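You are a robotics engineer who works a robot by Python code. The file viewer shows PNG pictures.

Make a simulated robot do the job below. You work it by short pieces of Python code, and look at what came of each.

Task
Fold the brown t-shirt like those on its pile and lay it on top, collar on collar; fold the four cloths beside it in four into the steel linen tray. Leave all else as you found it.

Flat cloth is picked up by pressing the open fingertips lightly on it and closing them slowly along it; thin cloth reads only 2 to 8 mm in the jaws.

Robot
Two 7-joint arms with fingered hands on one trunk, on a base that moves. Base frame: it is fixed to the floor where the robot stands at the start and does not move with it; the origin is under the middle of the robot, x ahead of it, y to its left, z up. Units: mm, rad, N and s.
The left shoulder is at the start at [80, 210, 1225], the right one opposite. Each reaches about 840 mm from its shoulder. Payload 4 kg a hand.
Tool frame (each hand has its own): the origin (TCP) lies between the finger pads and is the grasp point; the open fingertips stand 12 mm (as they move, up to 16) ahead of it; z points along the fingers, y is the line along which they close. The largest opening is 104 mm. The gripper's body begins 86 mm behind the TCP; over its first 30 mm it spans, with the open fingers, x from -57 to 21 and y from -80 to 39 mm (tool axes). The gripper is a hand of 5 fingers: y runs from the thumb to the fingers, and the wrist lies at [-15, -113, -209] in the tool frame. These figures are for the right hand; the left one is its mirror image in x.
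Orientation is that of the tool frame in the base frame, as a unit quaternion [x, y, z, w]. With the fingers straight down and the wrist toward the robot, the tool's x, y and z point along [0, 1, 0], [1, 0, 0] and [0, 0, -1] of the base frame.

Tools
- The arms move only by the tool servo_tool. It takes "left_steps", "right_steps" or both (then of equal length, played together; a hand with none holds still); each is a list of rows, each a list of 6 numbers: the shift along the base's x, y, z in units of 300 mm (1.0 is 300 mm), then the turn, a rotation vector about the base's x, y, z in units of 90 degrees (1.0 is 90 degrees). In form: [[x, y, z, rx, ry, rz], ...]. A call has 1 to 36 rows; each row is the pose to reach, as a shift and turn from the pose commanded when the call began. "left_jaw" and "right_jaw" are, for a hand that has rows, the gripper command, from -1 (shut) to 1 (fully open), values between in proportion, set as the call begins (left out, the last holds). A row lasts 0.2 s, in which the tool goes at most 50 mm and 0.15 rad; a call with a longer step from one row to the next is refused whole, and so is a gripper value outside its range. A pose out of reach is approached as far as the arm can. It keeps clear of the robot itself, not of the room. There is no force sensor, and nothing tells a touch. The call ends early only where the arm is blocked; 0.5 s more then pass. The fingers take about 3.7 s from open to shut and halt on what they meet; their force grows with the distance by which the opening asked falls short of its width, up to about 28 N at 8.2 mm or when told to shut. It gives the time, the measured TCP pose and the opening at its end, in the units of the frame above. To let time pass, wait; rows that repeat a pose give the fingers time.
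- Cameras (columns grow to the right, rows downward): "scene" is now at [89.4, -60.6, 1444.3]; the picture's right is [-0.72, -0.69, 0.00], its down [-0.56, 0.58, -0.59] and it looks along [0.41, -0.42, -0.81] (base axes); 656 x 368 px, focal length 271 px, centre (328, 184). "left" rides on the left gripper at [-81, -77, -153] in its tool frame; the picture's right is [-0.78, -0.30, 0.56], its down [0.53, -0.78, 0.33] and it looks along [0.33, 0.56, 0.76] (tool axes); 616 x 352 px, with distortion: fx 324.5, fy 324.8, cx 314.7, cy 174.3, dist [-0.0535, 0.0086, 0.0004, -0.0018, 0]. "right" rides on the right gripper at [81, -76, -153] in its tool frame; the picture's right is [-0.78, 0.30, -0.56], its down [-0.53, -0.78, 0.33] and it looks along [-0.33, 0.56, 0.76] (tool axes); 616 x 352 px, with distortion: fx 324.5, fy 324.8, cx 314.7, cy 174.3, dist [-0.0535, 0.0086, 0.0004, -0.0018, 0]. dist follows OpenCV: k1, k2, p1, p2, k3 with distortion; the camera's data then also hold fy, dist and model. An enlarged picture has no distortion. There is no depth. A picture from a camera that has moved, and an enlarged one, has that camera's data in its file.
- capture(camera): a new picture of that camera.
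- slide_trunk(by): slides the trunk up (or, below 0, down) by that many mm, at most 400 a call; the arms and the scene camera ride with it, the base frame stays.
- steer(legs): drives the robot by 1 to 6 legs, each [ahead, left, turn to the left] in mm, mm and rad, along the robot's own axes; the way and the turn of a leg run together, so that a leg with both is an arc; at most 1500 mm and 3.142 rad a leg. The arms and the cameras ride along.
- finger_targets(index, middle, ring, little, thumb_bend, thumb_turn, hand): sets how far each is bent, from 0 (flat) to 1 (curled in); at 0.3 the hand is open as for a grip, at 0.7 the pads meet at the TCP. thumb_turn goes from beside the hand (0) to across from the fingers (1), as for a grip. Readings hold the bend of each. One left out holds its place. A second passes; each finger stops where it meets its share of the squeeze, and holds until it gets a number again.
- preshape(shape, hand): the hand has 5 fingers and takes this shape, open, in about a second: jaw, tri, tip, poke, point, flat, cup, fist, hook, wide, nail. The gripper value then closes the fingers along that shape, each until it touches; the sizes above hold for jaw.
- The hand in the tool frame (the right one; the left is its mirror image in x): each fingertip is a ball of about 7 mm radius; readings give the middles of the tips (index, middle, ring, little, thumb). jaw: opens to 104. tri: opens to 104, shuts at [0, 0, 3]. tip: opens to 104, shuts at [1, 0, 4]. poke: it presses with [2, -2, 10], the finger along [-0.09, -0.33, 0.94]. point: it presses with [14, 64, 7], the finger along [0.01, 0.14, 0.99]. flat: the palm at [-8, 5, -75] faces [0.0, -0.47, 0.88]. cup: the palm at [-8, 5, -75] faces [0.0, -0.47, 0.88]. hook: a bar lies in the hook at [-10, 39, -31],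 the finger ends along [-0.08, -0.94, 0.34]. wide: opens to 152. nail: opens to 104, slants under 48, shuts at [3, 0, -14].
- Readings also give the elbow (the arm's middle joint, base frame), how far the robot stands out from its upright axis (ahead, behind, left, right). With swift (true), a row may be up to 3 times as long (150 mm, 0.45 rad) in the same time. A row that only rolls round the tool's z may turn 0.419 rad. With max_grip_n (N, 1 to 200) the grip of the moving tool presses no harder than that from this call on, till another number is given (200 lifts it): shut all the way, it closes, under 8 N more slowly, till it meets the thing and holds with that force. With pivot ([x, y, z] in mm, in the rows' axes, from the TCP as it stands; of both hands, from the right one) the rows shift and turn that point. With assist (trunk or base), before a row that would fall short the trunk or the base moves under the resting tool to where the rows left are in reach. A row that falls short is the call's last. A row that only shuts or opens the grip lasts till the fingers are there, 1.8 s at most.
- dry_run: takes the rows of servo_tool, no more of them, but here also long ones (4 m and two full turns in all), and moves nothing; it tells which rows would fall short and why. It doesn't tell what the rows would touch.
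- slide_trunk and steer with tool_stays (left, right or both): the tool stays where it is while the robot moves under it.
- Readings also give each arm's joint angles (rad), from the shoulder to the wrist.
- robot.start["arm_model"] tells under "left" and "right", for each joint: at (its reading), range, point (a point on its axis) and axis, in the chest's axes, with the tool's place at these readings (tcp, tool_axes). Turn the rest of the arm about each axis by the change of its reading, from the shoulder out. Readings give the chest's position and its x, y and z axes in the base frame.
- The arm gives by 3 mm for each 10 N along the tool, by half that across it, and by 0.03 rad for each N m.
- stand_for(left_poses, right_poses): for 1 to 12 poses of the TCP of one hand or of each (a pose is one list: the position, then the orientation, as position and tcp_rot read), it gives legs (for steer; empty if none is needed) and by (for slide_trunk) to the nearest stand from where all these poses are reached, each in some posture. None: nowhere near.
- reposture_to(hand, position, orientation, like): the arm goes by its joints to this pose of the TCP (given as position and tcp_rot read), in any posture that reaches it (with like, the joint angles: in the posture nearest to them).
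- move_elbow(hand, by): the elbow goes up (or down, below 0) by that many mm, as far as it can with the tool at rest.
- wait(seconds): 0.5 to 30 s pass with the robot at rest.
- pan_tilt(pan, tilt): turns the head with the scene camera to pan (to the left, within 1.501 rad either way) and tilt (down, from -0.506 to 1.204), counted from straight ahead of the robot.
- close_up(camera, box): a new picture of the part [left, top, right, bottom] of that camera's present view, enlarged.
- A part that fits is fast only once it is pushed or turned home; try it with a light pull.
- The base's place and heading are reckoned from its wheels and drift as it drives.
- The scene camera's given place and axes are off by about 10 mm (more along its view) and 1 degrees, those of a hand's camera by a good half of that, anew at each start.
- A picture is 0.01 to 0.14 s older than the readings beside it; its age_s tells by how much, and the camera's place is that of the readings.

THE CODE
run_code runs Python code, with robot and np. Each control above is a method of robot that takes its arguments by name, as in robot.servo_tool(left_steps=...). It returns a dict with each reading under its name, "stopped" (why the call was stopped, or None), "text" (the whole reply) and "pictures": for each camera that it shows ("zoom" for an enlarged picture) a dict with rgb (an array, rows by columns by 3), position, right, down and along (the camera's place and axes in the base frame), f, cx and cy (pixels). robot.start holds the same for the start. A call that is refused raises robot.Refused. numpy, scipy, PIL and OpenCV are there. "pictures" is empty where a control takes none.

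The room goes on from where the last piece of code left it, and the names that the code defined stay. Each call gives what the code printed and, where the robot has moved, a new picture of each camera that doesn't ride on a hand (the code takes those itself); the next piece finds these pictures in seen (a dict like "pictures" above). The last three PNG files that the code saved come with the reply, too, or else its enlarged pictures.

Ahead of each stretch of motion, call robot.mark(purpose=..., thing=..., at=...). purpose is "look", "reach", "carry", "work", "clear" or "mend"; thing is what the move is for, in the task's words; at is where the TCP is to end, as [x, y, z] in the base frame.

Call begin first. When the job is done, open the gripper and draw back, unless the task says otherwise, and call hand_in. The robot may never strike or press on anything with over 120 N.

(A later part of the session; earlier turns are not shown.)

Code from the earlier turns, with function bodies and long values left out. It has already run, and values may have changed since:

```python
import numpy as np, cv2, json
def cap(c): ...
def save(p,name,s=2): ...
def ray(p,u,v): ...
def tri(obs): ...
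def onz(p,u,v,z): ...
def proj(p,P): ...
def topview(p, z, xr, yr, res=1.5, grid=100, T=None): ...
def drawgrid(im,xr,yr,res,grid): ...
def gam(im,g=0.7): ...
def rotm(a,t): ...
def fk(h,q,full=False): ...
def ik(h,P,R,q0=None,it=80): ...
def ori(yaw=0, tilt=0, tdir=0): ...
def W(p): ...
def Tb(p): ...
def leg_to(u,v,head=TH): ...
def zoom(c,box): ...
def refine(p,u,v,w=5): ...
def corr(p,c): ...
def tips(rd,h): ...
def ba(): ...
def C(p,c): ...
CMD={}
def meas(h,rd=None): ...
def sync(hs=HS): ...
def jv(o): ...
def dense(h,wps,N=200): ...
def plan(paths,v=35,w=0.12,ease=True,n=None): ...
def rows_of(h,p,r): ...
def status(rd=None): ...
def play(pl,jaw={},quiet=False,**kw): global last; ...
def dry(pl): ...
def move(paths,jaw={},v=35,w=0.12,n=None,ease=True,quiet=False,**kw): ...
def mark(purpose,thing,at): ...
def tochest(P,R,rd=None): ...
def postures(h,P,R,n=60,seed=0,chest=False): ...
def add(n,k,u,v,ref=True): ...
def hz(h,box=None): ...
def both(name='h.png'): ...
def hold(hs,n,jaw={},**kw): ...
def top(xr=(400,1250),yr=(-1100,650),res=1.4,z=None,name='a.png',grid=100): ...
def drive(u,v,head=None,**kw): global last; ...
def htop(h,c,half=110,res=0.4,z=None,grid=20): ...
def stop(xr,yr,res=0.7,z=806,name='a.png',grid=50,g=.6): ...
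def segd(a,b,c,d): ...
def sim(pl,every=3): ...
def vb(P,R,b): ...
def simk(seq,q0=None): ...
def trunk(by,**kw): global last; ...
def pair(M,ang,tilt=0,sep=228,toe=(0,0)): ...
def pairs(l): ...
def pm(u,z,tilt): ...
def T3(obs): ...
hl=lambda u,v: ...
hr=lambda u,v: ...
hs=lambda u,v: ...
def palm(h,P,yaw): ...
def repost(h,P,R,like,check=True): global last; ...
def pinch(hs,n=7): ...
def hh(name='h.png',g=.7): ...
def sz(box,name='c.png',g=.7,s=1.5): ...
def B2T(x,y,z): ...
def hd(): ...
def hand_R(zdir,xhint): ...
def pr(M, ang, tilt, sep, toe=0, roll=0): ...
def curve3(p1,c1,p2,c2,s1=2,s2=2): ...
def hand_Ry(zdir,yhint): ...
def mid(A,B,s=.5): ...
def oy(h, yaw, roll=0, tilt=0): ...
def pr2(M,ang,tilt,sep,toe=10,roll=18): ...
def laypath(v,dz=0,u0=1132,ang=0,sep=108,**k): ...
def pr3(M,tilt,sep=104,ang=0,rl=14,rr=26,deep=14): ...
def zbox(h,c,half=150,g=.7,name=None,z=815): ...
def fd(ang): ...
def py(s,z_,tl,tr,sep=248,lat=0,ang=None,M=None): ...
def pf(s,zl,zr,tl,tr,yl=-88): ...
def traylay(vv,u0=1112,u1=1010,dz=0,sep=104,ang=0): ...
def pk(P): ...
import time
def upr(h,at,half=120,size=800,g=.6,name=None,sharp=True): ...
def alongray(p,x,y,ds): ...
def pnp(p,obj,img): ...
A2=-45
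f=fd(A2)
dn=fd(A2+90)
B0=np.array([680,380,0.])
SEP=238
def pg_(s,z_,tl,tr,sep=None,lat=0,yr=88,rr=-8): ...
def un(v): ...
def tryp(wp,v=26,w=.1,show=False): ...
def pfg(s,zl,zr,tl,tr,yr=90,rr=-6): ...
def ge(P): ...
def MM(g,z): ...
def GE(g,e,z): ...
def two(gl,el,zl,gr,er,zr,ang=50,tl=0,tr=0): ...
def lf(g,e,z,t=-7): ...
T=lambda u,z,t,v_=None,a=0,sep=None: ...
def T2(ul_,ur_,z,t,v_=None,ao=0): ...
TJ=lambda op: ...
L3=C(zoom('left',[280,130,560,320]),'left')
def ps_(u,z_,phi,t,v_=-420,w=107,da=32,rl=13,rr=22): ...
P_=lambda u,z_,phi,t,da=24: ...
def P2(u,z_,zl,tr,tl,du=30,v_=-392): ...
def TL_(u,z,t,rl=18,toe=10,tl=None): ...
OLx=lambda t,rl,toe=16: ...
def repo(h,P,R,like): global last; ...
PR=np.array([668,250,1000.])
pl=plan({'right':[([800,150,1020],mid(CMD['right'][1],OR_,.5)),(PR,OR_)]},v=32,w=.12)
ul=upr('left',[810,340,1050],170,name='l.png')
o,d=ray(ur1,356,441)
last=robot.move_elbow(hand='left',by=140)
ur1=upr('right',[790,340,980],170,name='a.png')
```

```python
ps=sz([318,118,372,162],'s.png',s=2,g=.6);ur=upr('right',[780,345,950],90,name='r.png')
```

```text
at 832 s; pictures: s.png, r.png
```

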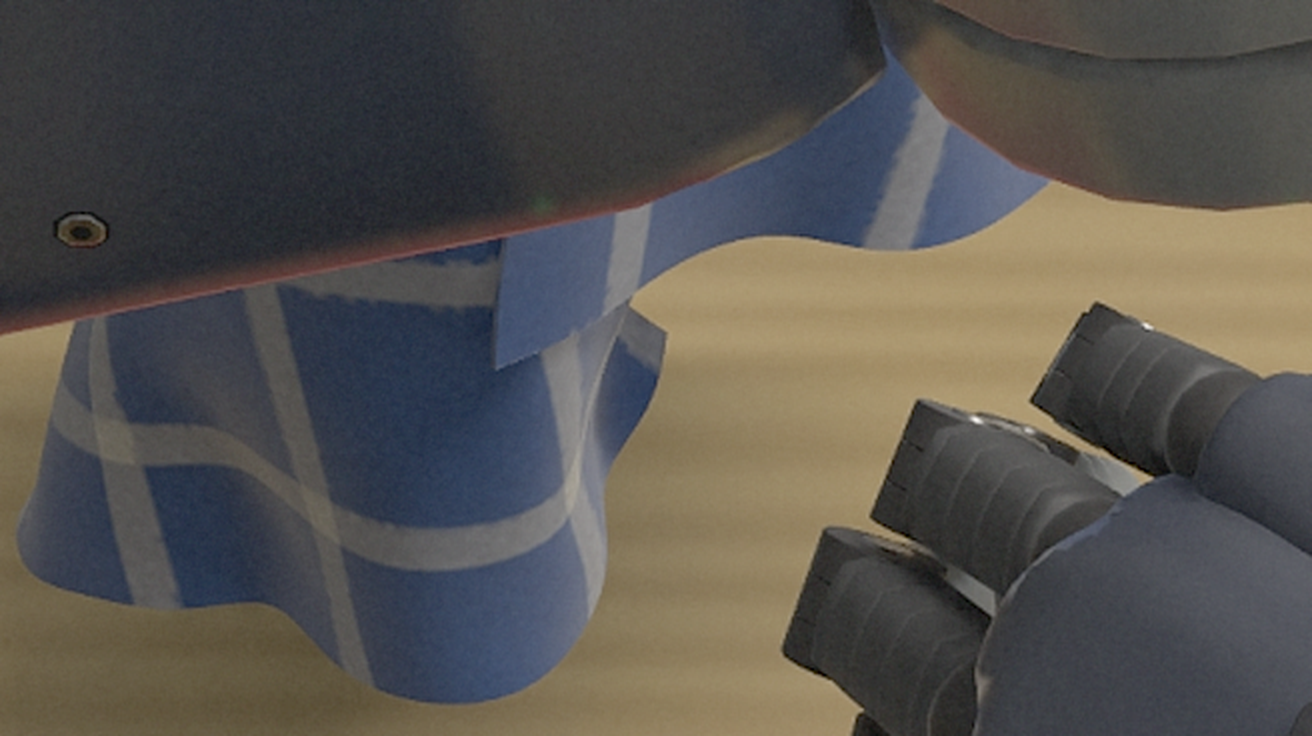

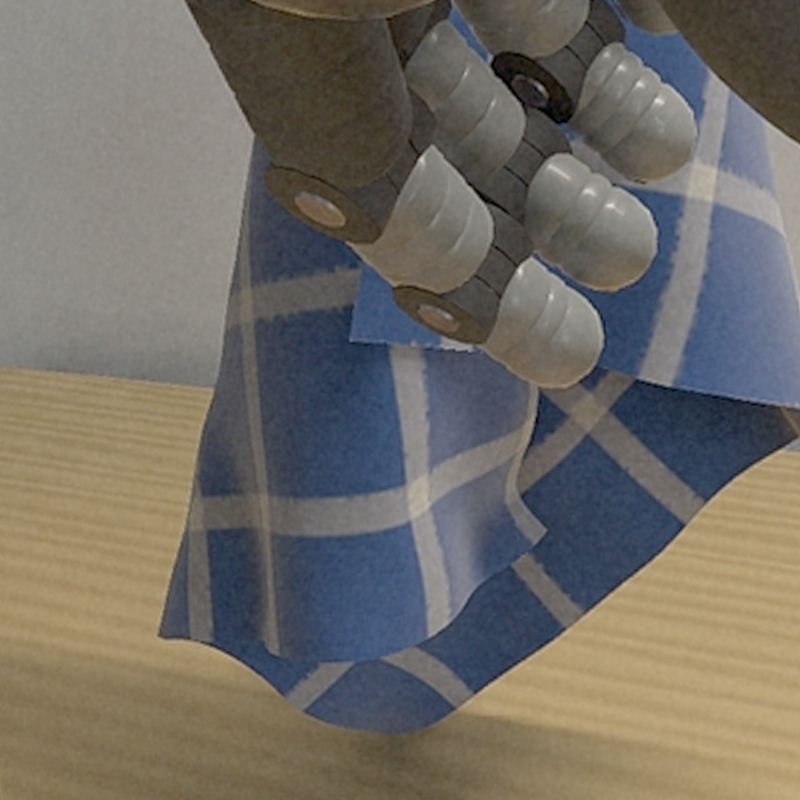

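```python
for nm,a,b_ in [('corner',(497,370),(350,341)),('stripe1 hem',(618,305),(460,350)),('stripe2 hem',(888,248),(656,384)),('inner x',(572,495),(417,495)),('inner x2',(318,517),(262,513)),('inner corner',(666,333),(547,537)),('inner hem1',(595,600),(438,635)),('inner hem2',(358,678),(272,652))]:
    print(nm,T3([(ps,a[0]/2,a[1]/2),(ur,*b_)]))
print('lip edge');curve3(ps,[(499,300),(503,245)],ur,[(350,341),(355,300),(361,262),(370,200)],2,1)
print('upper stripe');curve3(ps,[(400,282),(480,287)],ur,[(230,308),(290,295),(355,285),(420,272)],2,1)
```

```text
corner (array([762.8, 350.5, 967.1]), [0.8, 0.8])
stripe1 hem (array([779.3, 332. , 962.5]), [1.3, 1.3])
stripe2 hem (array([796.8, 291.2, 954.6]), [0.4, 0.4])
inner x (array([768.2, 337.9, 931.7]), [1.4, 1.4])
inner x2 (array([772.2, 377.4, 920.6]), [0.9, 0.9])
inner corner (array([823.6, 321.6, 903.1]), [0.4, 0.4])
inner hem1 (array([774.2, 333.8, 896.2]), [0.4, 0.4])
inner hem2 (array([763.8, 371.5, 889.8]), [0.7, 0.7])
lip edge
(499, 300) [([768.7, 350.9, 974.9], 0.0)]
(503, 245) [([771.6, 350.5, 983.5], 0.0)]
upper stripe
(400, 282) [([772.4, 365.3, 974.5], 0.0)]
(480, 287) [([768.8, 353.8, 977.6], 0.0)]
at 832 s; pictures: none, as the robot has not moved
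```

```python
OK_=oy('right',58,-60,0)
ix=np.array([6,35,4.])
Ipts=[np.array(p,float) for p in [(742,376,988),(784,366,980),(796,350,978)]]
TC=[p-OK_@ix for p in Ipts];print(np.round(TC))
pl=plan({'right':[(TC[0]+[-30,-25,8],mid(CMD['right'][1],OK_,.7))]+[(p,OK_) for p in TC]},v=24,w=.1)
r=dry(pl);sim(pl,2)
```

```text
[[723. 347. 995.]
 [765. 337. 987.]
 [777. 321. 985.]]
9 rows: every row is in reach
right fingertips at the last pose, as now bent (base frame): [[867.0, 13.0, 978.0], [871.0, 6.0, 992.0], [875.0, 3.0, 1008.0], [874.0, 6.0, 1027.0], [814.0, -26.0, 983.0]]
0  l [ 816.  342. 1232.] e0/0.00 elb[366. 231. -85.] q4 1.68 q6 -1.79 | r [ 669.  261. 1001.] e0/0.00 elb[ 225. -462.  -70.] q4 2.31 q6 -0.98 | gap 84 1 2
2  l [ 816.  342. 1232.] e0/0.00 elb[366. 231. -85.] q4 1.68 q6 -1.79 | r [ 683.  304. 1003.] e0/0.00 elb[ 287. -393. -113.] q4 2.21 q6 -1.34 | gap 67 1 2
4  l [ 816.  342. 1232.] e0/0.00 elb[366. 231. -85.] q4 1.68 q6 -1.79 | r [711. 342. 999.] e0/0.00 elb[ 322. -325. -132.] q4 2.00 q6 -1.51 | gap 58 1 2
6  l [ 816.  342. 1232.] e0/0.00 elb[366. 231. -85.] q4 1.68 q6 -1.79 | r [758. 340. 989.] e0/0.00 elb[ 325. -325. -126.] q4 1.85 q6 -1.39 | gap 55 1 2
8  l [ 816.  342. 1232.] e0/0.00 elb[366. 231. -85.] q4 1.68 q6 -1.79 | r [777. 321. 985.] e0/0.00 elb[ 318. -344. -120.] q4 1.83 q6 -1.30 | gap 60 1 1
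at 832 s; pictures: scene
```

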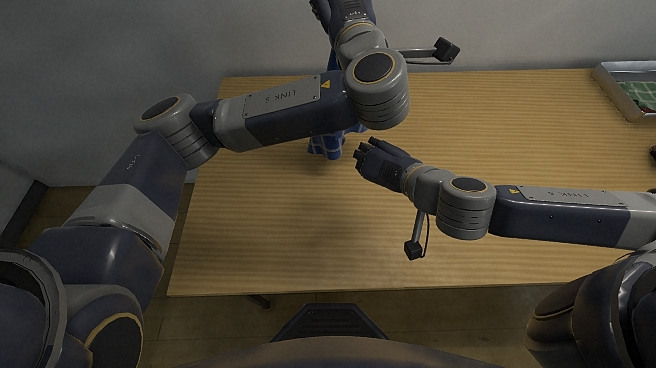

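```python
bias=np.array([1.5,-3.5,0.5])
move({'right':[(TC[0]+[-30,-25,8],mid(CMD['right'][1],OK_,.7)),(TC[0]+bias,OK_)]},{'right':56},v=24,w=.1);time.sleep(1)
print(Tb(tips(last,'right')).round(0).tolist())
ur2=upr('right',[770,350,975],65,name='r.png');ps=sz([318,118,372,162],'s.png',s=2,g=.6)
```

```text
left [ 815.2  342.7 1231.5] err [-0.8  0.2 -0.5] [-0.001 -0.003  0.001] open 0.0 elbow [ 606.  592. 1168.] q [ 0.    1.3  -1.26  1.69 -0.32 -1.8   1.29]
right [723.  346.2 995.2] err [-1.6  3.2 -0.5] [-0.008 -0.002  0.002] open 54.7 elbow [ 569.   48. 1121.] q [ 0.32  1.09 -1.85  1.94 -0.14 -1.53  0.37]
t 833.9 base [245. 361.] 0.5 chest z 1254.1 stopped None
[[742.0, 376.0, 988.0], [749.0, 372.0, 1003.0], [752.0, 370.0, 1018.0], [752.0, 373.0, 1038.0], [706.0, 314.0, 994.0]]
at 834 s; pictures: scene, r.png, s.png
```

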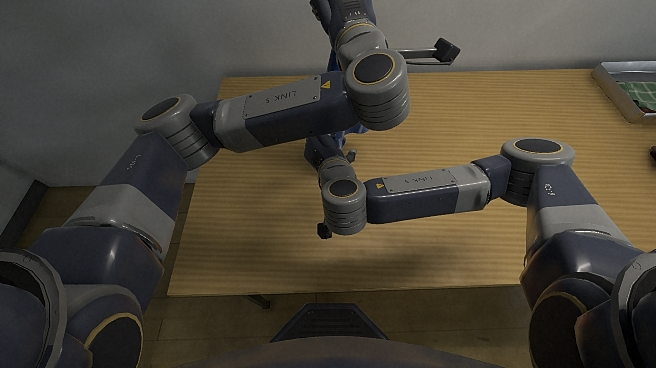

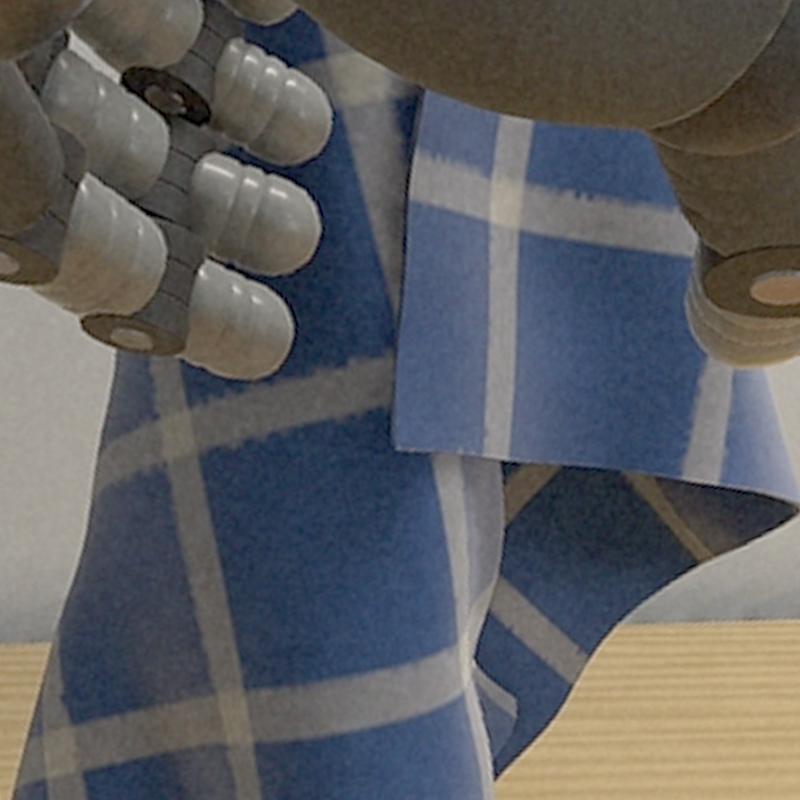

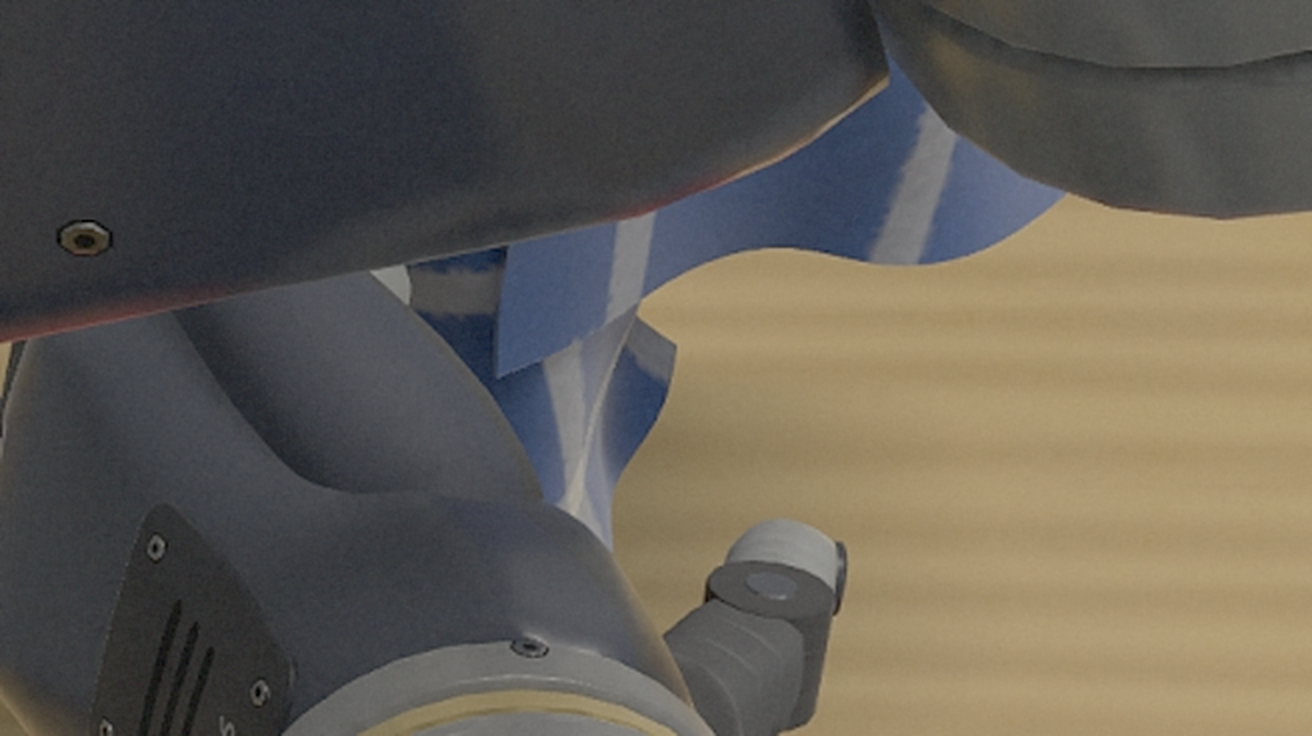

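```python
cB,e=T3([(ur,350,341),(ur2,394,449),(ps,498/2,378/2)]);print('corner',cB,e,T3([(ur,350,341),(ur2,394,449)]))
print('hem1',T3([(ur2,497,457),(ps,621/2,312/2)]),'lobe x',T3([(ur,238,308),(ur2,178,435)]),'lobe x3',T3([(ur,417,495),(ur2,468,672)]))
dl=cB-np.array([763,350.5,967]);print(dl)
if np.linalg.norm(dl)<8:
    move({'right':[TC[1]+bias+dl+[2,-1,0]]},v=12);time.sleep(.5)
    print(Tb(tips(last,'right')).round(0).tolist())
    ur3=upr('right',[775,350,975],50,name='r.png');ps=sz([318,118,372,162],'s.png',s=2,g=.6)
```

```text
corner [762.3 351.1 967.5] [1.3, 0.9, 1.1] (array([766.1, 351.2, 967.1]), [0.5, 0.5])
hem1 (array([776.4, 333.1, 964.4]), [0.3, 0.3]) lobe x (array([782.7, 386.5, 967.5]), [0.4, 0.4]) lobe x3 (array([773.2, 338.3, 929.2]), [1.2, 1.2])
[-0.7  0.6  0.5]
left [ 815.1  342.5 1231.5] err [-1.   0.  -0.5] [-0.001 -0.003  0.001] open 0.0 elbow [ 606.  592. 1168.] q [ 0.    1.3  -1.26  1.69 -0.32 -1.8   1.29]
right [766.3 335.9 987.7] err [-1.6  3.2 -0.5] [-0.008 -0.002  0.002] open 54.7 elbow [ 569.   34. 1131.] q [ 0.38  1.13 -1.84  1.84 -0.1  -1.37  0.37]
t 835.3 base [245. 361.] 0.5 chest z 1254.7 stopped None
[[785.0, 365.0, 981.0], [792.0, 361.0, 995.0], [796.0, 359.0, 1011.0], [795.0, 363.0, 1031.0], [750.0, 304.0, 987.0]]
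at 836 s; pictures: scene, r.png, s.png
```

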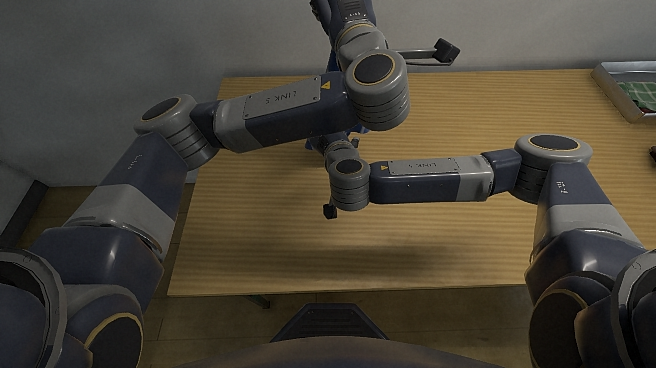

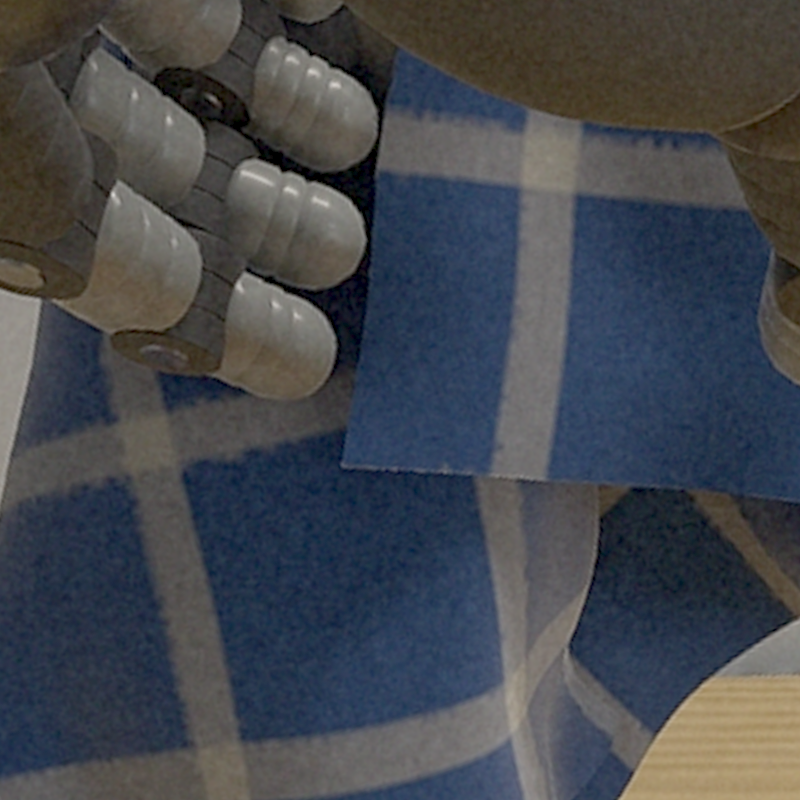

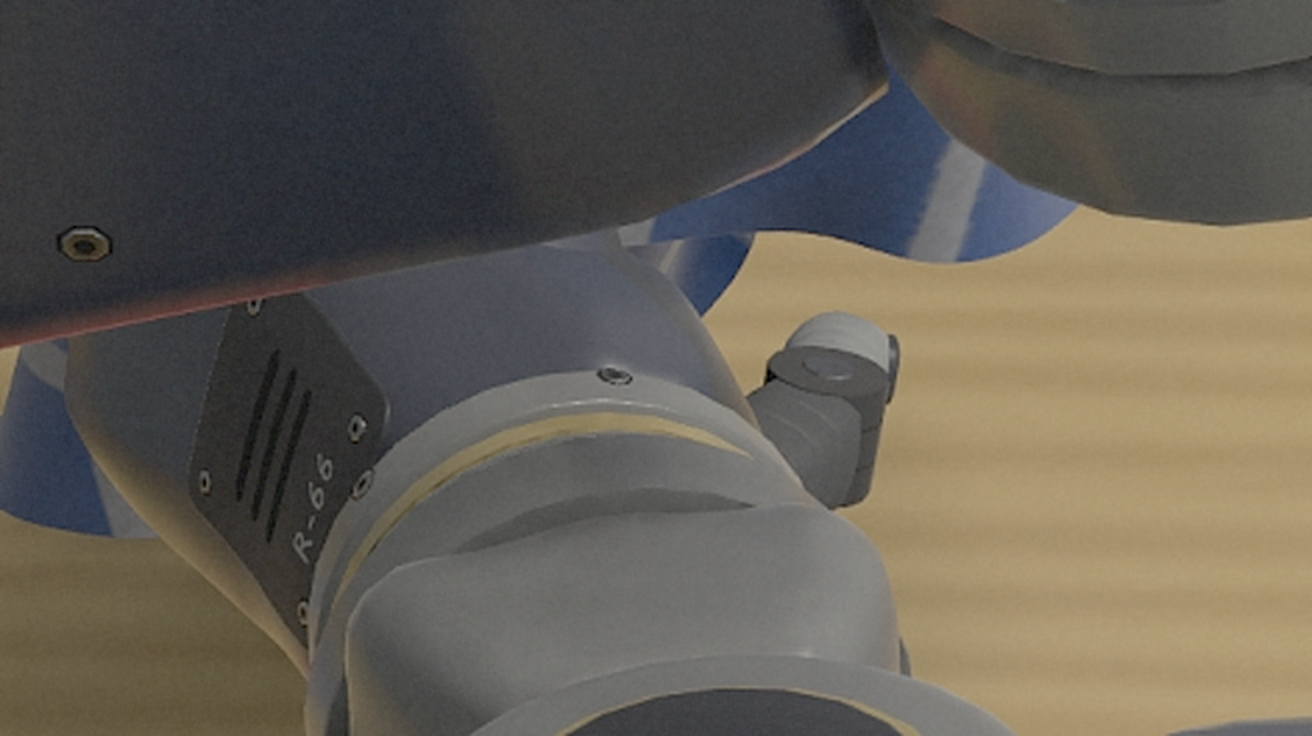

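```python
def angd(p,a,b_):
    d1=ray(p,*a)[1];d2=ray(p,*b_)[1];return np.arccos(d1@d2/np.linalg.norm(d1)/np.linalg.norm(d2))
o2=ray(ur2,394,449)[0];D2=np.linalg.norm(W(cB)-o2)
a2=angd(ur2,(394,449),(412,178));a3=angd(ur3,(342,466),(380,143))
o3,d3=ray(ur3,342,466);D3=D2*a2/a3;c3=Tb(o3+d3*D3);print(D2,D3,c3.round(1))
print('hem1',T3([(ur3,521,477),(ps,632/2,243/2)]))
o,d=ray(ur3,380,143);print('edge at stripe',Tb(o+d*(D3+2)).round(1))
print(Tb(o3).round(0))
```

```text
217.4244196906735 194.71917818947193 [784.2 357.1 965.3]
hem1 (array([792.2, 331.6, 962.3]), [0.5, 0.5])
edge at stripe [ 787.8  351.8 1007.6]
[592. 362. 994.]
at 836 s; pictures: none, as the robot has not moved
```

```python
move({'right':[CMD['right'][0]+[20,2,-2]]},v=9,quiet=True);time.sleep(1)
print(Tb(tips(last,'right')).round(0).tolist())
ur4=upr('right',[795,350,975],50,name='r.png');ps=sz([318,118,372,162],'s.png',s=2,g=.6)
```

```text
[[805.0, 367.0, 979.0], [813.0, 363.0, 993.0], [816.0, 361.0, 1009.0], [815.0, 365.0, 1029.0], [770.0, 305.0, 985.0]]
at 839 s; pictures: scene, r.png, s.png
```

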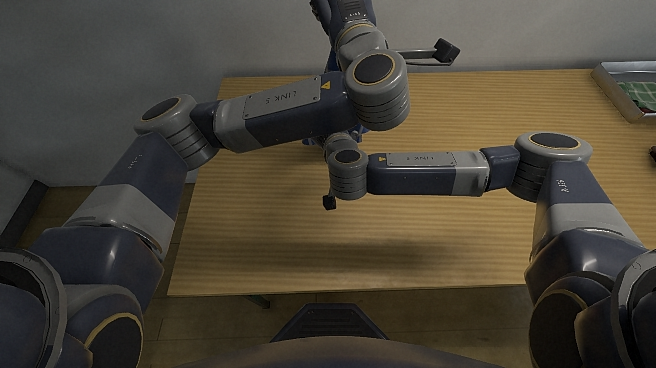

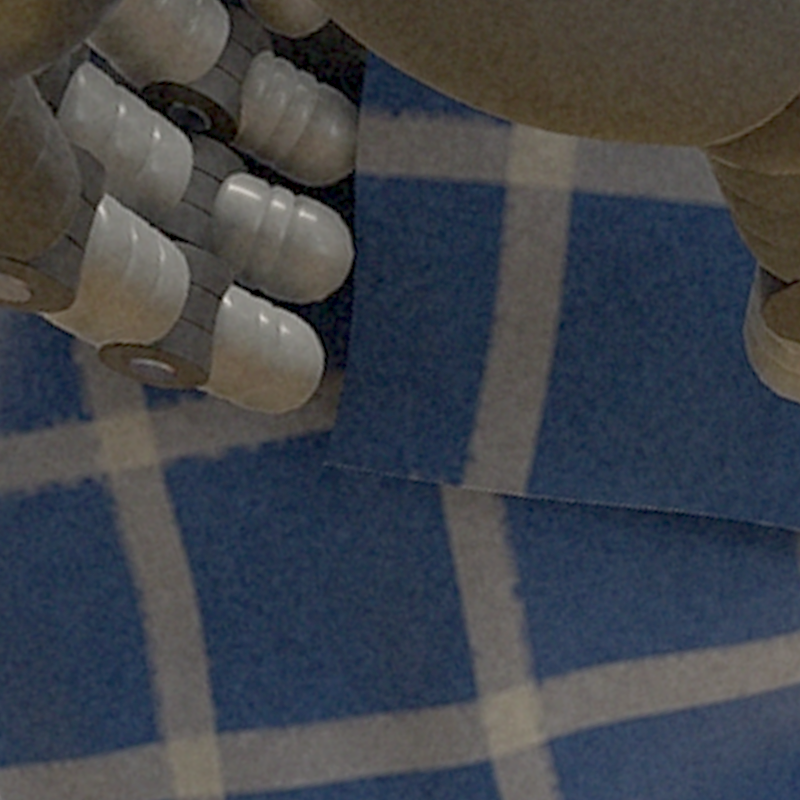

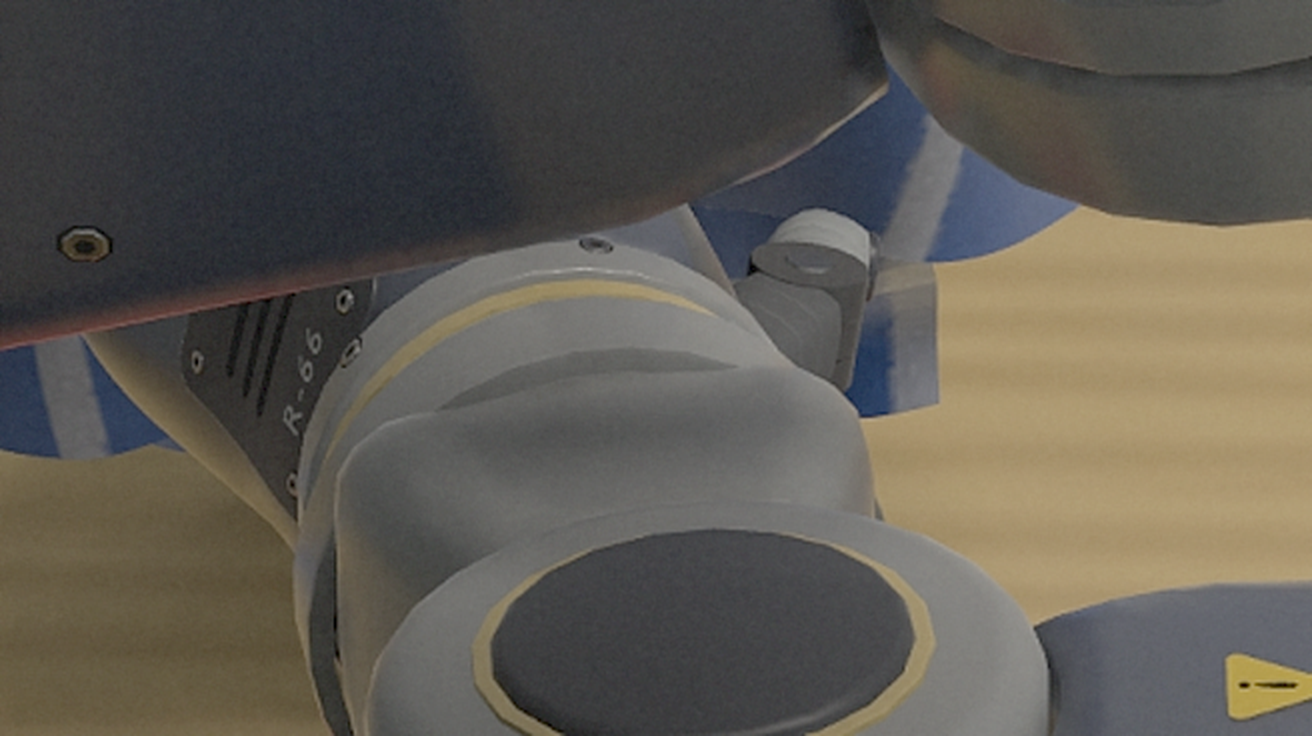

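```python
rg=np.array([-28,35.5,0.5])
def byring(p,roll,yaw=58):
    R=oy('right',yaw,roll,0);return (np.array(p,float)+bias-R@rg,R)
pl=plan({'right':[byring((817,356,1011),-69),byring((817,347,1014),-77),byring((816,338,1015),-78)]},v=8,w=.07)
r=dry(pl);sim(pl,3)
if 'every row is in reach' in r['text']:
    play(pl);time.sleep(.5)
    print(Tb(tips(last,'right')).round(0).tolist())
    ur5=upr('right',[800,335,980],50,name='r.png')
```

```text
7 rows: every row is in reach
right fingertips at the last pose, as now bent (base frame): [[879.0, -6.0, 981.0], [882.0, -8.0, 998.0], [882.0, -7.0, 1014.0], [879.0, 1.0, 1032.0], [822.0, -46.0, 987.0]]
0  l [ 816.  342. 1232.] e0/0.00 elb[366. 230. -86.] q4 1.68 q6 -1.79 | r [788. 334. 986.] e0/0.00 elb[ 326. -329. -120.] q4 1.77 q6 -1.30 | gap 58 1 1
3  l [ 816.  342. 1232.] e0/0.00 elb[366. 230. -86.] q4 1.68 q6 -1.79 | r [793. 323. 986.] e0/0.00 elb[ 327. -324. -124.] q4 1.73 q6 -1.37 | gap 94 1 1
6  l [ 816.  342. 1232.] e0/0.00 elb[366. 230. -86.] q4 1.68 q6 -1.79 | r [793. 308. 988.] e0/0.00 elb[ 324. -332. -122.] q4 1.73 q6 -1.39 | gap 113 1 1
left [ 815.1  342.3 1231.6] err [-1.  -0.2 -0.4] [-0.001 -0.003  0.001] open 0.0 elbow [ 606.  591. 1167.] q [ 0.    1.3  -1.26  1.69 -0.32 -1.8   1.29]
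right [792.1 310.8 988. ] err [-1.2  3.1 -0.2] [-0.005  0.    -0.002] open 54.7 elbow [ 571.   35. 1133.] q [ 0.38  1.13 -2.02  1.73 -0.42 -1.41  0.43]
t 840.6 base [245. 361.] 0.5 chest z 1253.4 stopped None
[[813.0, 339.0, 981.0], [816.0, 338.0, 998.0], [815.0, 338.0, 1014.0], [810.0, 345.0, 1032.0], [775.0, 278.0, 988.0]]
at 841 s; pictures: scene, r.png
```

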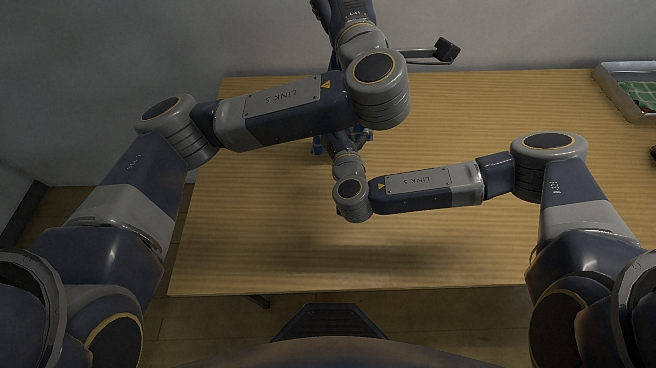

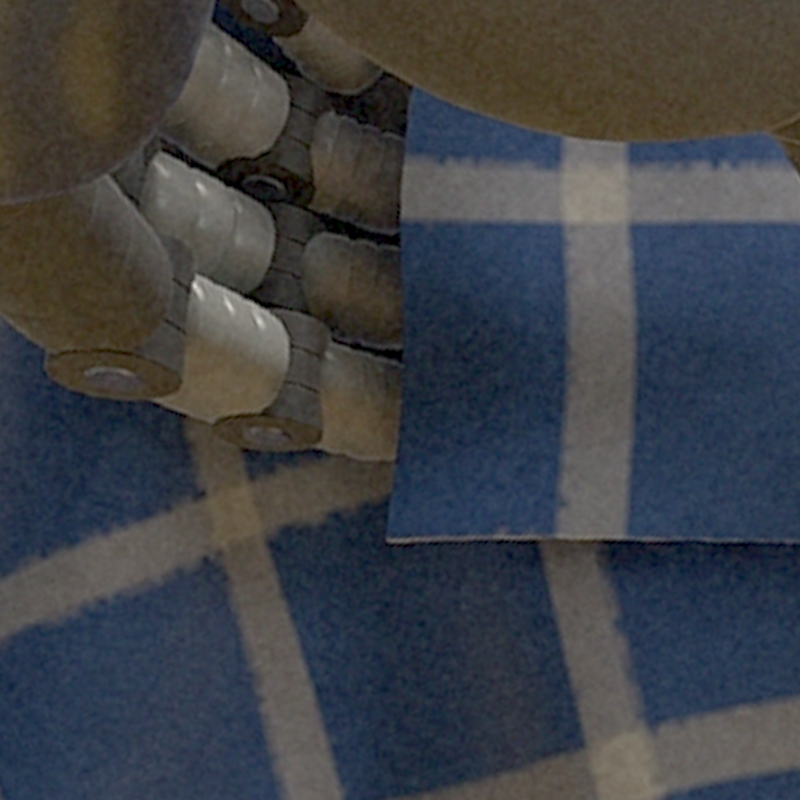

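```python
move({'right':[CMD['right'][0]+[-2,-14,1]]},{'right':44},v=5,quiet=True);time.sleep(.5)
print(Tb(tips(last,'right')).round(0).tolist(),last['right_opening'])
ur6=upr('right',[800,322,980],50,name='r.png')
print(proj(ur6,tips(last,'right')).round())
```

```text
[[807.0, 320.0, 982.0], [809.0, 317.0, 999.0], [810.0, 318.0, 1015.0], [803.0, 325.0, 1033.0], [776.0, 271.0, 988.0]] 43.7
[[412. 392.]
 [436. 275.]
 [427. 163.]
 [378.  14.]
 [862. 288.]]
at 844 s; pictures: scene, r.png
```

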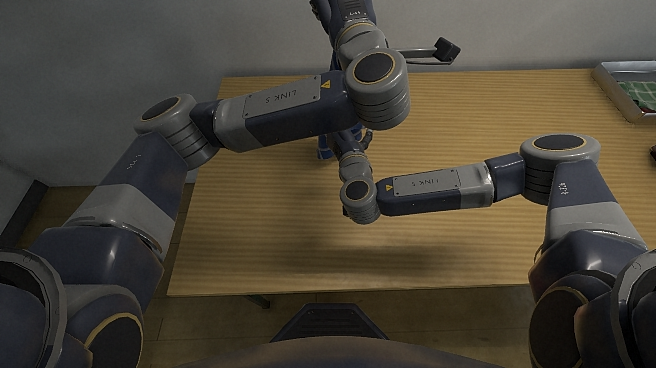

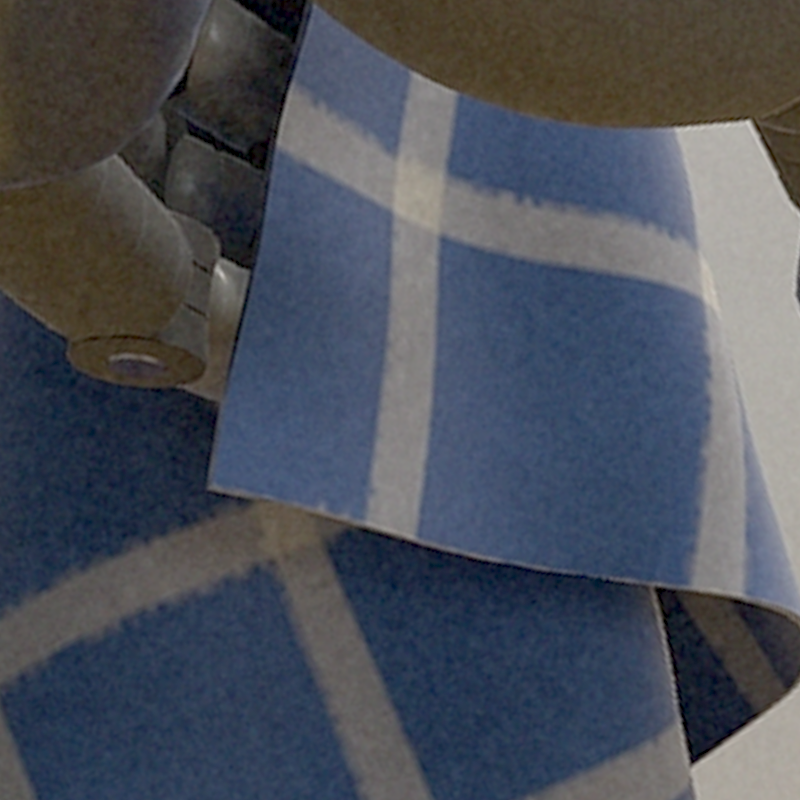

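```python
R_=CMD['right'][1]
play(plan({'right':[CMD['right'][0]+R_@np.array([0,13,-6.])]},n=9,ease=False),{'right':0},quiet=True)
hold(['right'],1,quiet=True)
print(last['right_fingertips'],last['left_fingertips']);print(meas('right')[0],np.linalg.norm(meas('left')[0]-meas('right')[0]))
ur7=upr('right',meas('right')[0],55,name='r.png')
```

```text
[[6.6, 3.5, 3.1], [-8.7, 1.5, 5.3], [-26.9, -1.5, 0.9], [-42.0, 0.6, -12.5], [-0.4, -6.9, 3.3]] [[-6.4, 6.7, 4.8], [11.0, -0.4, 3.6], [26.8, -0.7, 1.0], [43.0, 0.7, -12.4], [0.5, -2.4, 3.9]]
[791.625 310.713 990.   ] 244.70032693071747
at 848 s; pictures: scene, r.png
```

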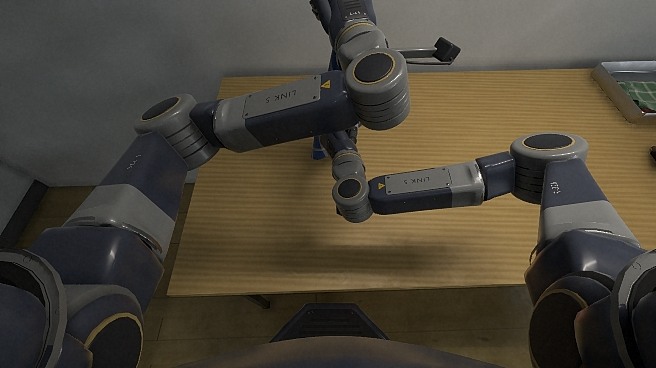

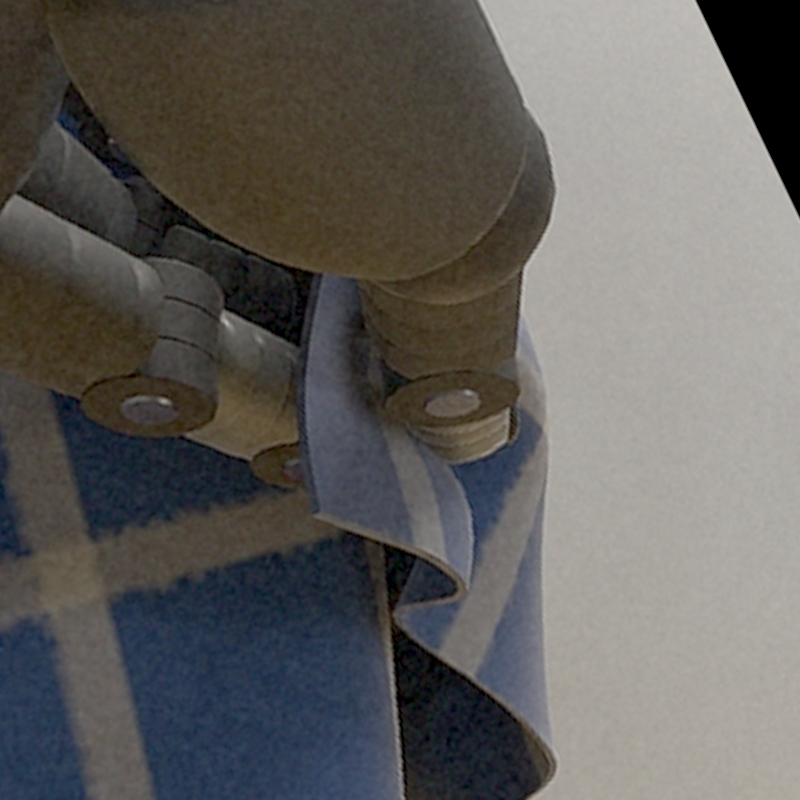

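```python
print(SEP,L3 if isinstance(L3,np.ndarray) else 'L3 reused',A2,f,dn,B0)
A2=-45;f=fd(A2);dn=fd(A2+90);sh=np.array([6,-44,0.]);B0=np.array([680,380,0.])+sh;SEP=244
E=pg_(-15,1160,50,50);print(E['left'][0],E['right'][0])
La=np.array([805,378,1230.])+sh;Lb=np.array([790,410,1228.])+sh;Lc_=(Lb+E['left'][0])/2+[0,0,10]
wp=[{'left':(La,oy('left',5,5,52)),'right':(La+241*un([-.35,-.42,-.84]),oy('right',78,-60,30))},
    {'left':(Lb,oy('left',-18,10,52)),'right':(Lb+241*un([-.55,-.66,-.52]),oy('right',86,-34,48))},
    {'left':(Lc_,oy('left',-38,14,52)),'right':(Lc_+242*un([-.68,-.71,-.18]),oy('right',87,-14,50))},E]
pl,ok=tryp(wp,show=True);print(np.linalg.norm(pl['left'][0]-pl['right'][0],axis=1).round(0))
```

```text
238 L3 reused -45 [ 0.707 -0.707  0.   ] [0.707 0.707 0.   ] [680. 380.   0.]
[ 761.66   432.874 1160.   ] [ 589.126  260.34  1160.   ]
24 every row is in reach
0  l [ 816.  341. 1232.] e0/0.00 elb[366. 231. -86.] q4 1.68 q6 -1.79 | r [790. 303. 991.] e0/0.00 elb[ 320. -343. -117.] q4 1.77 q6 -1.37 | gap 114 1 1
3  l [ 815.  336. 1231.] e0/0.00 elb[364. 240. -89.] q4 1.72 q6 -1.73 | r [ 768.  272. 1000.] e0/0.00 elb[ 276. -415.  -94.] q4 1.96 q6 -1.11 | gap 130 1 2
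6  l [ 813.  334. 1231.] e0/0.00 elb[361. 253. -93.] q4 1.77 q6 -1.66 | r [ 744.  246. 1015.] e0/0.00 elb[ 205. -472.  -70.] q4 2.06 q6 -0.78 | gap 138 4 2
9  l [ 810.  335. 1230.] e0/0.00 elb[ 353.  279. -100.] q4 1.85 q6 -1.53 | r [ 718.  228. 1035.] e0/0.00 elb[ 130. -499.  -57.] q4 2.07 q6 -0.46 | gap 129 4 2
12  l [ 804.  348. 1229.] e0/0.00 elb[ 328.  333. -114.] q4 1.96 q6 -1.25 | r [ 693.  214. 1066.] e0/0.00 elb[ 135. -501.   45.] q4 2.06 q6 -0.63 | gap 142 4 2
15  l [ 796.  366. 1228.] e0/0.00 elb[ 291.  387. -119.] q4 2.02 q6 -0.91 | r [ 665.  208. 1102.] e4/0.02 elb[ 180. -452.  144.] q4 2.02 q6 -1.10 | gap 182 4 2
18  l [ 786.  386. 1216.] e0/0.00 elb[243. 449. -83.] q4 1.96 q6 -0.40 | r [ 631.  217. 1148.] e40/0.17 elb[ 175. -432.  177.] q4 2.19 q6 -1.13 | gap 182 3 3
21  l [ 770.  416. 1184.] e0/0.00 elb[216. 475.  41.] q4 1.80 q6 0.31 | r [ 600.  243. 1160.] e60/0.23 elb[ 190. -424.  177.] q4 2.28 q6 -1.10 | gap 188 3 3
23  l [ 762.  433. 1160.] e0/0.00 elb[217. 470.  62.] q4 1.72 q6 0.54 | r [ 589.  260. 1160.] e61/0.23 elb[ 202. -418.  177.] q4 2.31 q6 -1.09 | gap 188 3 3
[245. 245. 245. 245. 244. 243. 243. 242. 241. 240. 239. 238. 238. 239. 240. 241. 241. 239. 238. 240. 243. 244. 244. 244.]
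at 850 s; pictures: scene
```

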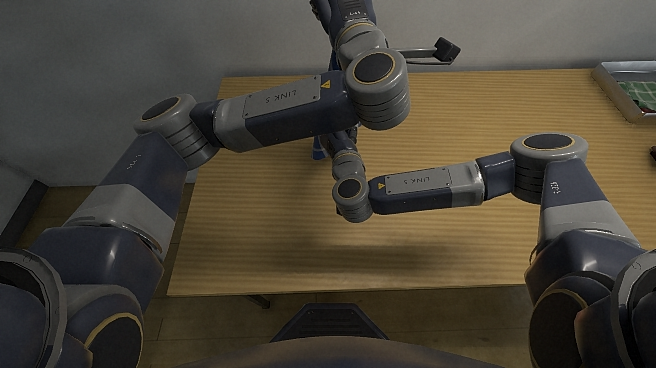

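```python
lay=[pg_(-12,1120,50,50),pg_(25,1098,49,49),pg_(88,1045,46,46),pg_(155,985,42,42),pg_(210,940,38,36)]
back=[pg_(150,925,30,28),pg_(85,898,20,18),pg_(30,860,10,8),pg_(5,826,5,2)]
pl2=plan(pairs(wp+lay+back),v=26,w=.1);n=len(pl2['left'][0]);idx=np.unique(np.linspace(0,n-1,36).astype(int))
r=robot.dry_run(**{h+'_steps':rows_of(h,p[idx],r_[idx]) for h,(p,r_) in pl2.items()});print(n,r['text'][:1200]);print([k for k in r])
```

```text
49 every row is in reach
left fingertips at the last pose, as now bent (base frame): [[872.0, 73.0, 824.0], [887.0, 84.0, 819.0], [902.0, 90.0, 817.0], [921.0, 94.0, 825.0], [876.0, 84.0, 822.0]]
right fingertips at the last pose, as now bent (base frame): [[647.0, 0.0, 821.0], [661.0, -9.0, 822.0], [675.0, -18.0, 828.0], [688.0, -22.0, 844.0], [648.0, -12.0, 822.0]]
['stopped', 'text', 'every row is in reach', 'left fingertips at the last pose, as now bent (base frame)', 'right fingertips at the last pose, as now bent (base frame)', 'pictures']
at 850 s; pictures: scene
```

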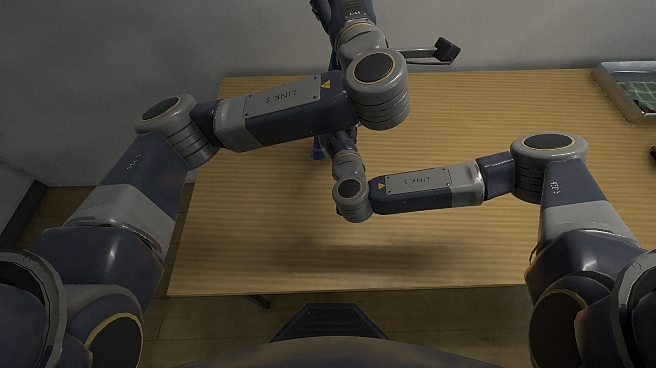

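```python
mark('work','blue cloth (spread)',E['right'][0])
n=len(pl['left'][0]);k=14
play({h:(p[:k],r_[:k]) for h,(p,r_) in pl.items()})
rest={h:(p[k:],r_[k:]) for h,(p,r_) in pl.items()};r=dry(rest);sim(rest,3)
hh();print(last['left_fingertips'],last['right_fingertips'])
```

```text
left [ 799.7  352.5 1227.1] err [-1.8 -1.  -1.8] [-0.003 -0.002 -0.007] open 0.0 elbow [ 555.  716. 1137.] q [ 0.48  1.19 -1.26  2.   -0.02 -1.14  1.19]
right [ 681.6  214.5 1077.6] err [-2.1  3.8 -0.8] [-0.011  0.001 -0.005] open 0.0 elbow [ 387. -132. 1331.] q [ 1.3   1.78 -2.33  2.06 -1.97 -0.74  2.77]
t 853.0 base [245. 361.] 0.5 chest z 1254.2 stopped None
10 rows: right hand would fall short: row 2, 3, 4, 5, 6, 7, 8, 9, 10 (row 2: the arm would meet the robot's body; short by 15.0 mm and 0.087 rad; another posture of the arm reaches the last pose; with assist the robot looks for a place from which the rows are in reach)
left fingertips at the last pose, as now bent (base frame): [[864.0, 93.0, 1162.0], [881.0, 97.0, 1156.0], [897.0, 103.0, 1155.0], [913.0, 113.0, 1163.0], [870.0, 100.0, 1155.0]]
right fingertips at the last pose, as now bent (base frame): [[641.0, 20.0, 1158.0], [654.0, 12.0, 1158.0], [668.0, 1.0, 1164.0], [674.0, -15.0, 1173.0], [644.0, 11.0, 1153.0]]
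0  l [ 799.  360. 1229.] e0/0.00 elb[ 304.  371. -117.] q4 2.01 q6 -1.03 | r [ 674.  208. 1091.] e0/0.00 elb[ 147. -484.  101.] q4 2.02 q6 -0.87 | gap 167 4 2
3  l [ 790.  378. 1222.] e0/0.00 elb[ 259.  429. -101.] q4 1.99 q6 -0.58 | r [ 643.  212. 1133.] e28/0.13 elb[ 176. -440.  165.] q4 2.14 q6 -1.11 | gap 183 3 3
6  l [ 777.  404. 1200.] e0/0.00 elb[221. 476.  -3.] q4 1.86 q6 0.07 | r [ 610.  231. 1160.] e58/0.24 elb[ 184. -427.  177.] q4 2.26 q6 -1.11 | gap 187 3 3
9  l [ 762.  433. 1160.] e0/0.00 elb[218. 471.  58.] q4 1.71 q6 0.54 | r [ 589.  260. 1160.] e61/0.24 elb[ 202. -418.  177.] q4 2.31 q6 -1.08 | gap 188 3 3
[[-7.6, 6.5, 5.1], [10.9, 1.0, 4.6], [26.8, -0.7, 1.0], [43.0, 0.7, -12.4], [0.5, -2.4, 3.9]] [[5.7, 1.4, 4.6], [-9.8, 0.7, 5.3], [-28.4, 2.5, 1.3], [-42.1, 1.4, -13.2], [-0.6, -6.3, 2.8]]
at 853 s; pictures: scene, h.png
```

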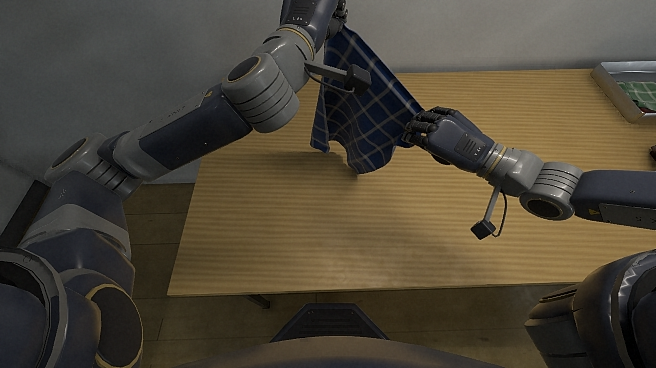

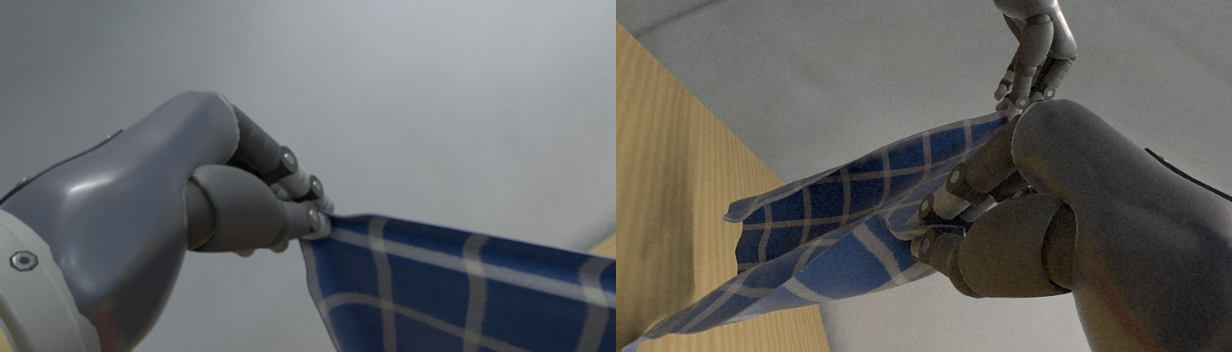

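```python
last=robot.move_elbow(hand='right',by=-280);status()
r=dry(rest);sim(rest,3)
```

```text
left [ 799.6  351.6 1227.8] err [-2.  -1.9 -1.1] [-0.002  0.    -0.005] open 0.0 elbow [ 556.  715. 1138.] q [ 0.47  1.19 -1.26  2.   -0.02 -1.14  1.19]
right [ 680.9  214.  1078.2] err [-2.7  3.3 -0.2] [-0.011  0.001 -0.005] open 0.0 elbow [ 342. -148. 1273.] q [ 1.45  1.59 -2.17  2.07 -2.29 -0.53  2.98]
t 856.4 base [245. 361.] 0.5 chest z 1254.8 stopped None
10 rows: right hand would fall short: row 2, 3, 4, 5, 6, 7, 8, 9, 10 (row 2: the arm would meet the robot's body; short by 14.0 mm and 0.087 rad; another posture of the arm reaches the last pose; with assist the robot looks for a place from which the rows are in reach)
left fingertips at the last pose, as now bent (base frame): [[864.0, 93.0, 1162.0], [881.0, 97.0, 1156.0], [897.0, 103.0, 1155.0], [913.0, 113.0, 1163.0], [870.0, 100.0, 1155.0]]
right fingertips at the last pose, as now bent (base frame): [[641.0, 20.0, 1158.0], [654.0, 12.0, 1158.0], [668.0, 1.0, 1164.0], [674.0, -15.0, 1173.0], [644.0, 11.0, 1153.0]]
0  l [ 799.  360. 1229.] e0/0.00 elb[ 303.  372. -117.] q4 2.01 q6 -1.02 | r [ 674.  208. 1091.] e0/0.00 elb[ 144. -486.   96.] q4 2.02 q6 -0.85 | gap 167 4 2
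3  l [ 790.  378. 1222.] e0/0.00 elb[ 258.  430. -101.] q4 1.99 q6 -0.57 | r [ 643.  212. 1133.] e27/0.12 elb[ 177. -440.  165.] q4 2.13 q6 -1.11 | gap 183 3 3
6  l [ 777.  404. 1200.] e0/0.00 elb[220. 476.  -3.] q4 1.86 q6 0.07 | r [ 610.  231. 1160.] e57/0.23 elb[ 184. -427.  177.] q4 2.26 q6 -1.11 | gap 187 3 3
9  l [ 762.  433. 1160.] e0/0.00 elb[217. 472.  57.] q4 1.71 q6 0.54 | r [ 589.  260. 1160.] e60/0.23 elb[ 203. -417.  177.] q4 2.31 q6 -1.08 | gap 188 3 3
at 856 s; pictures: scene
```

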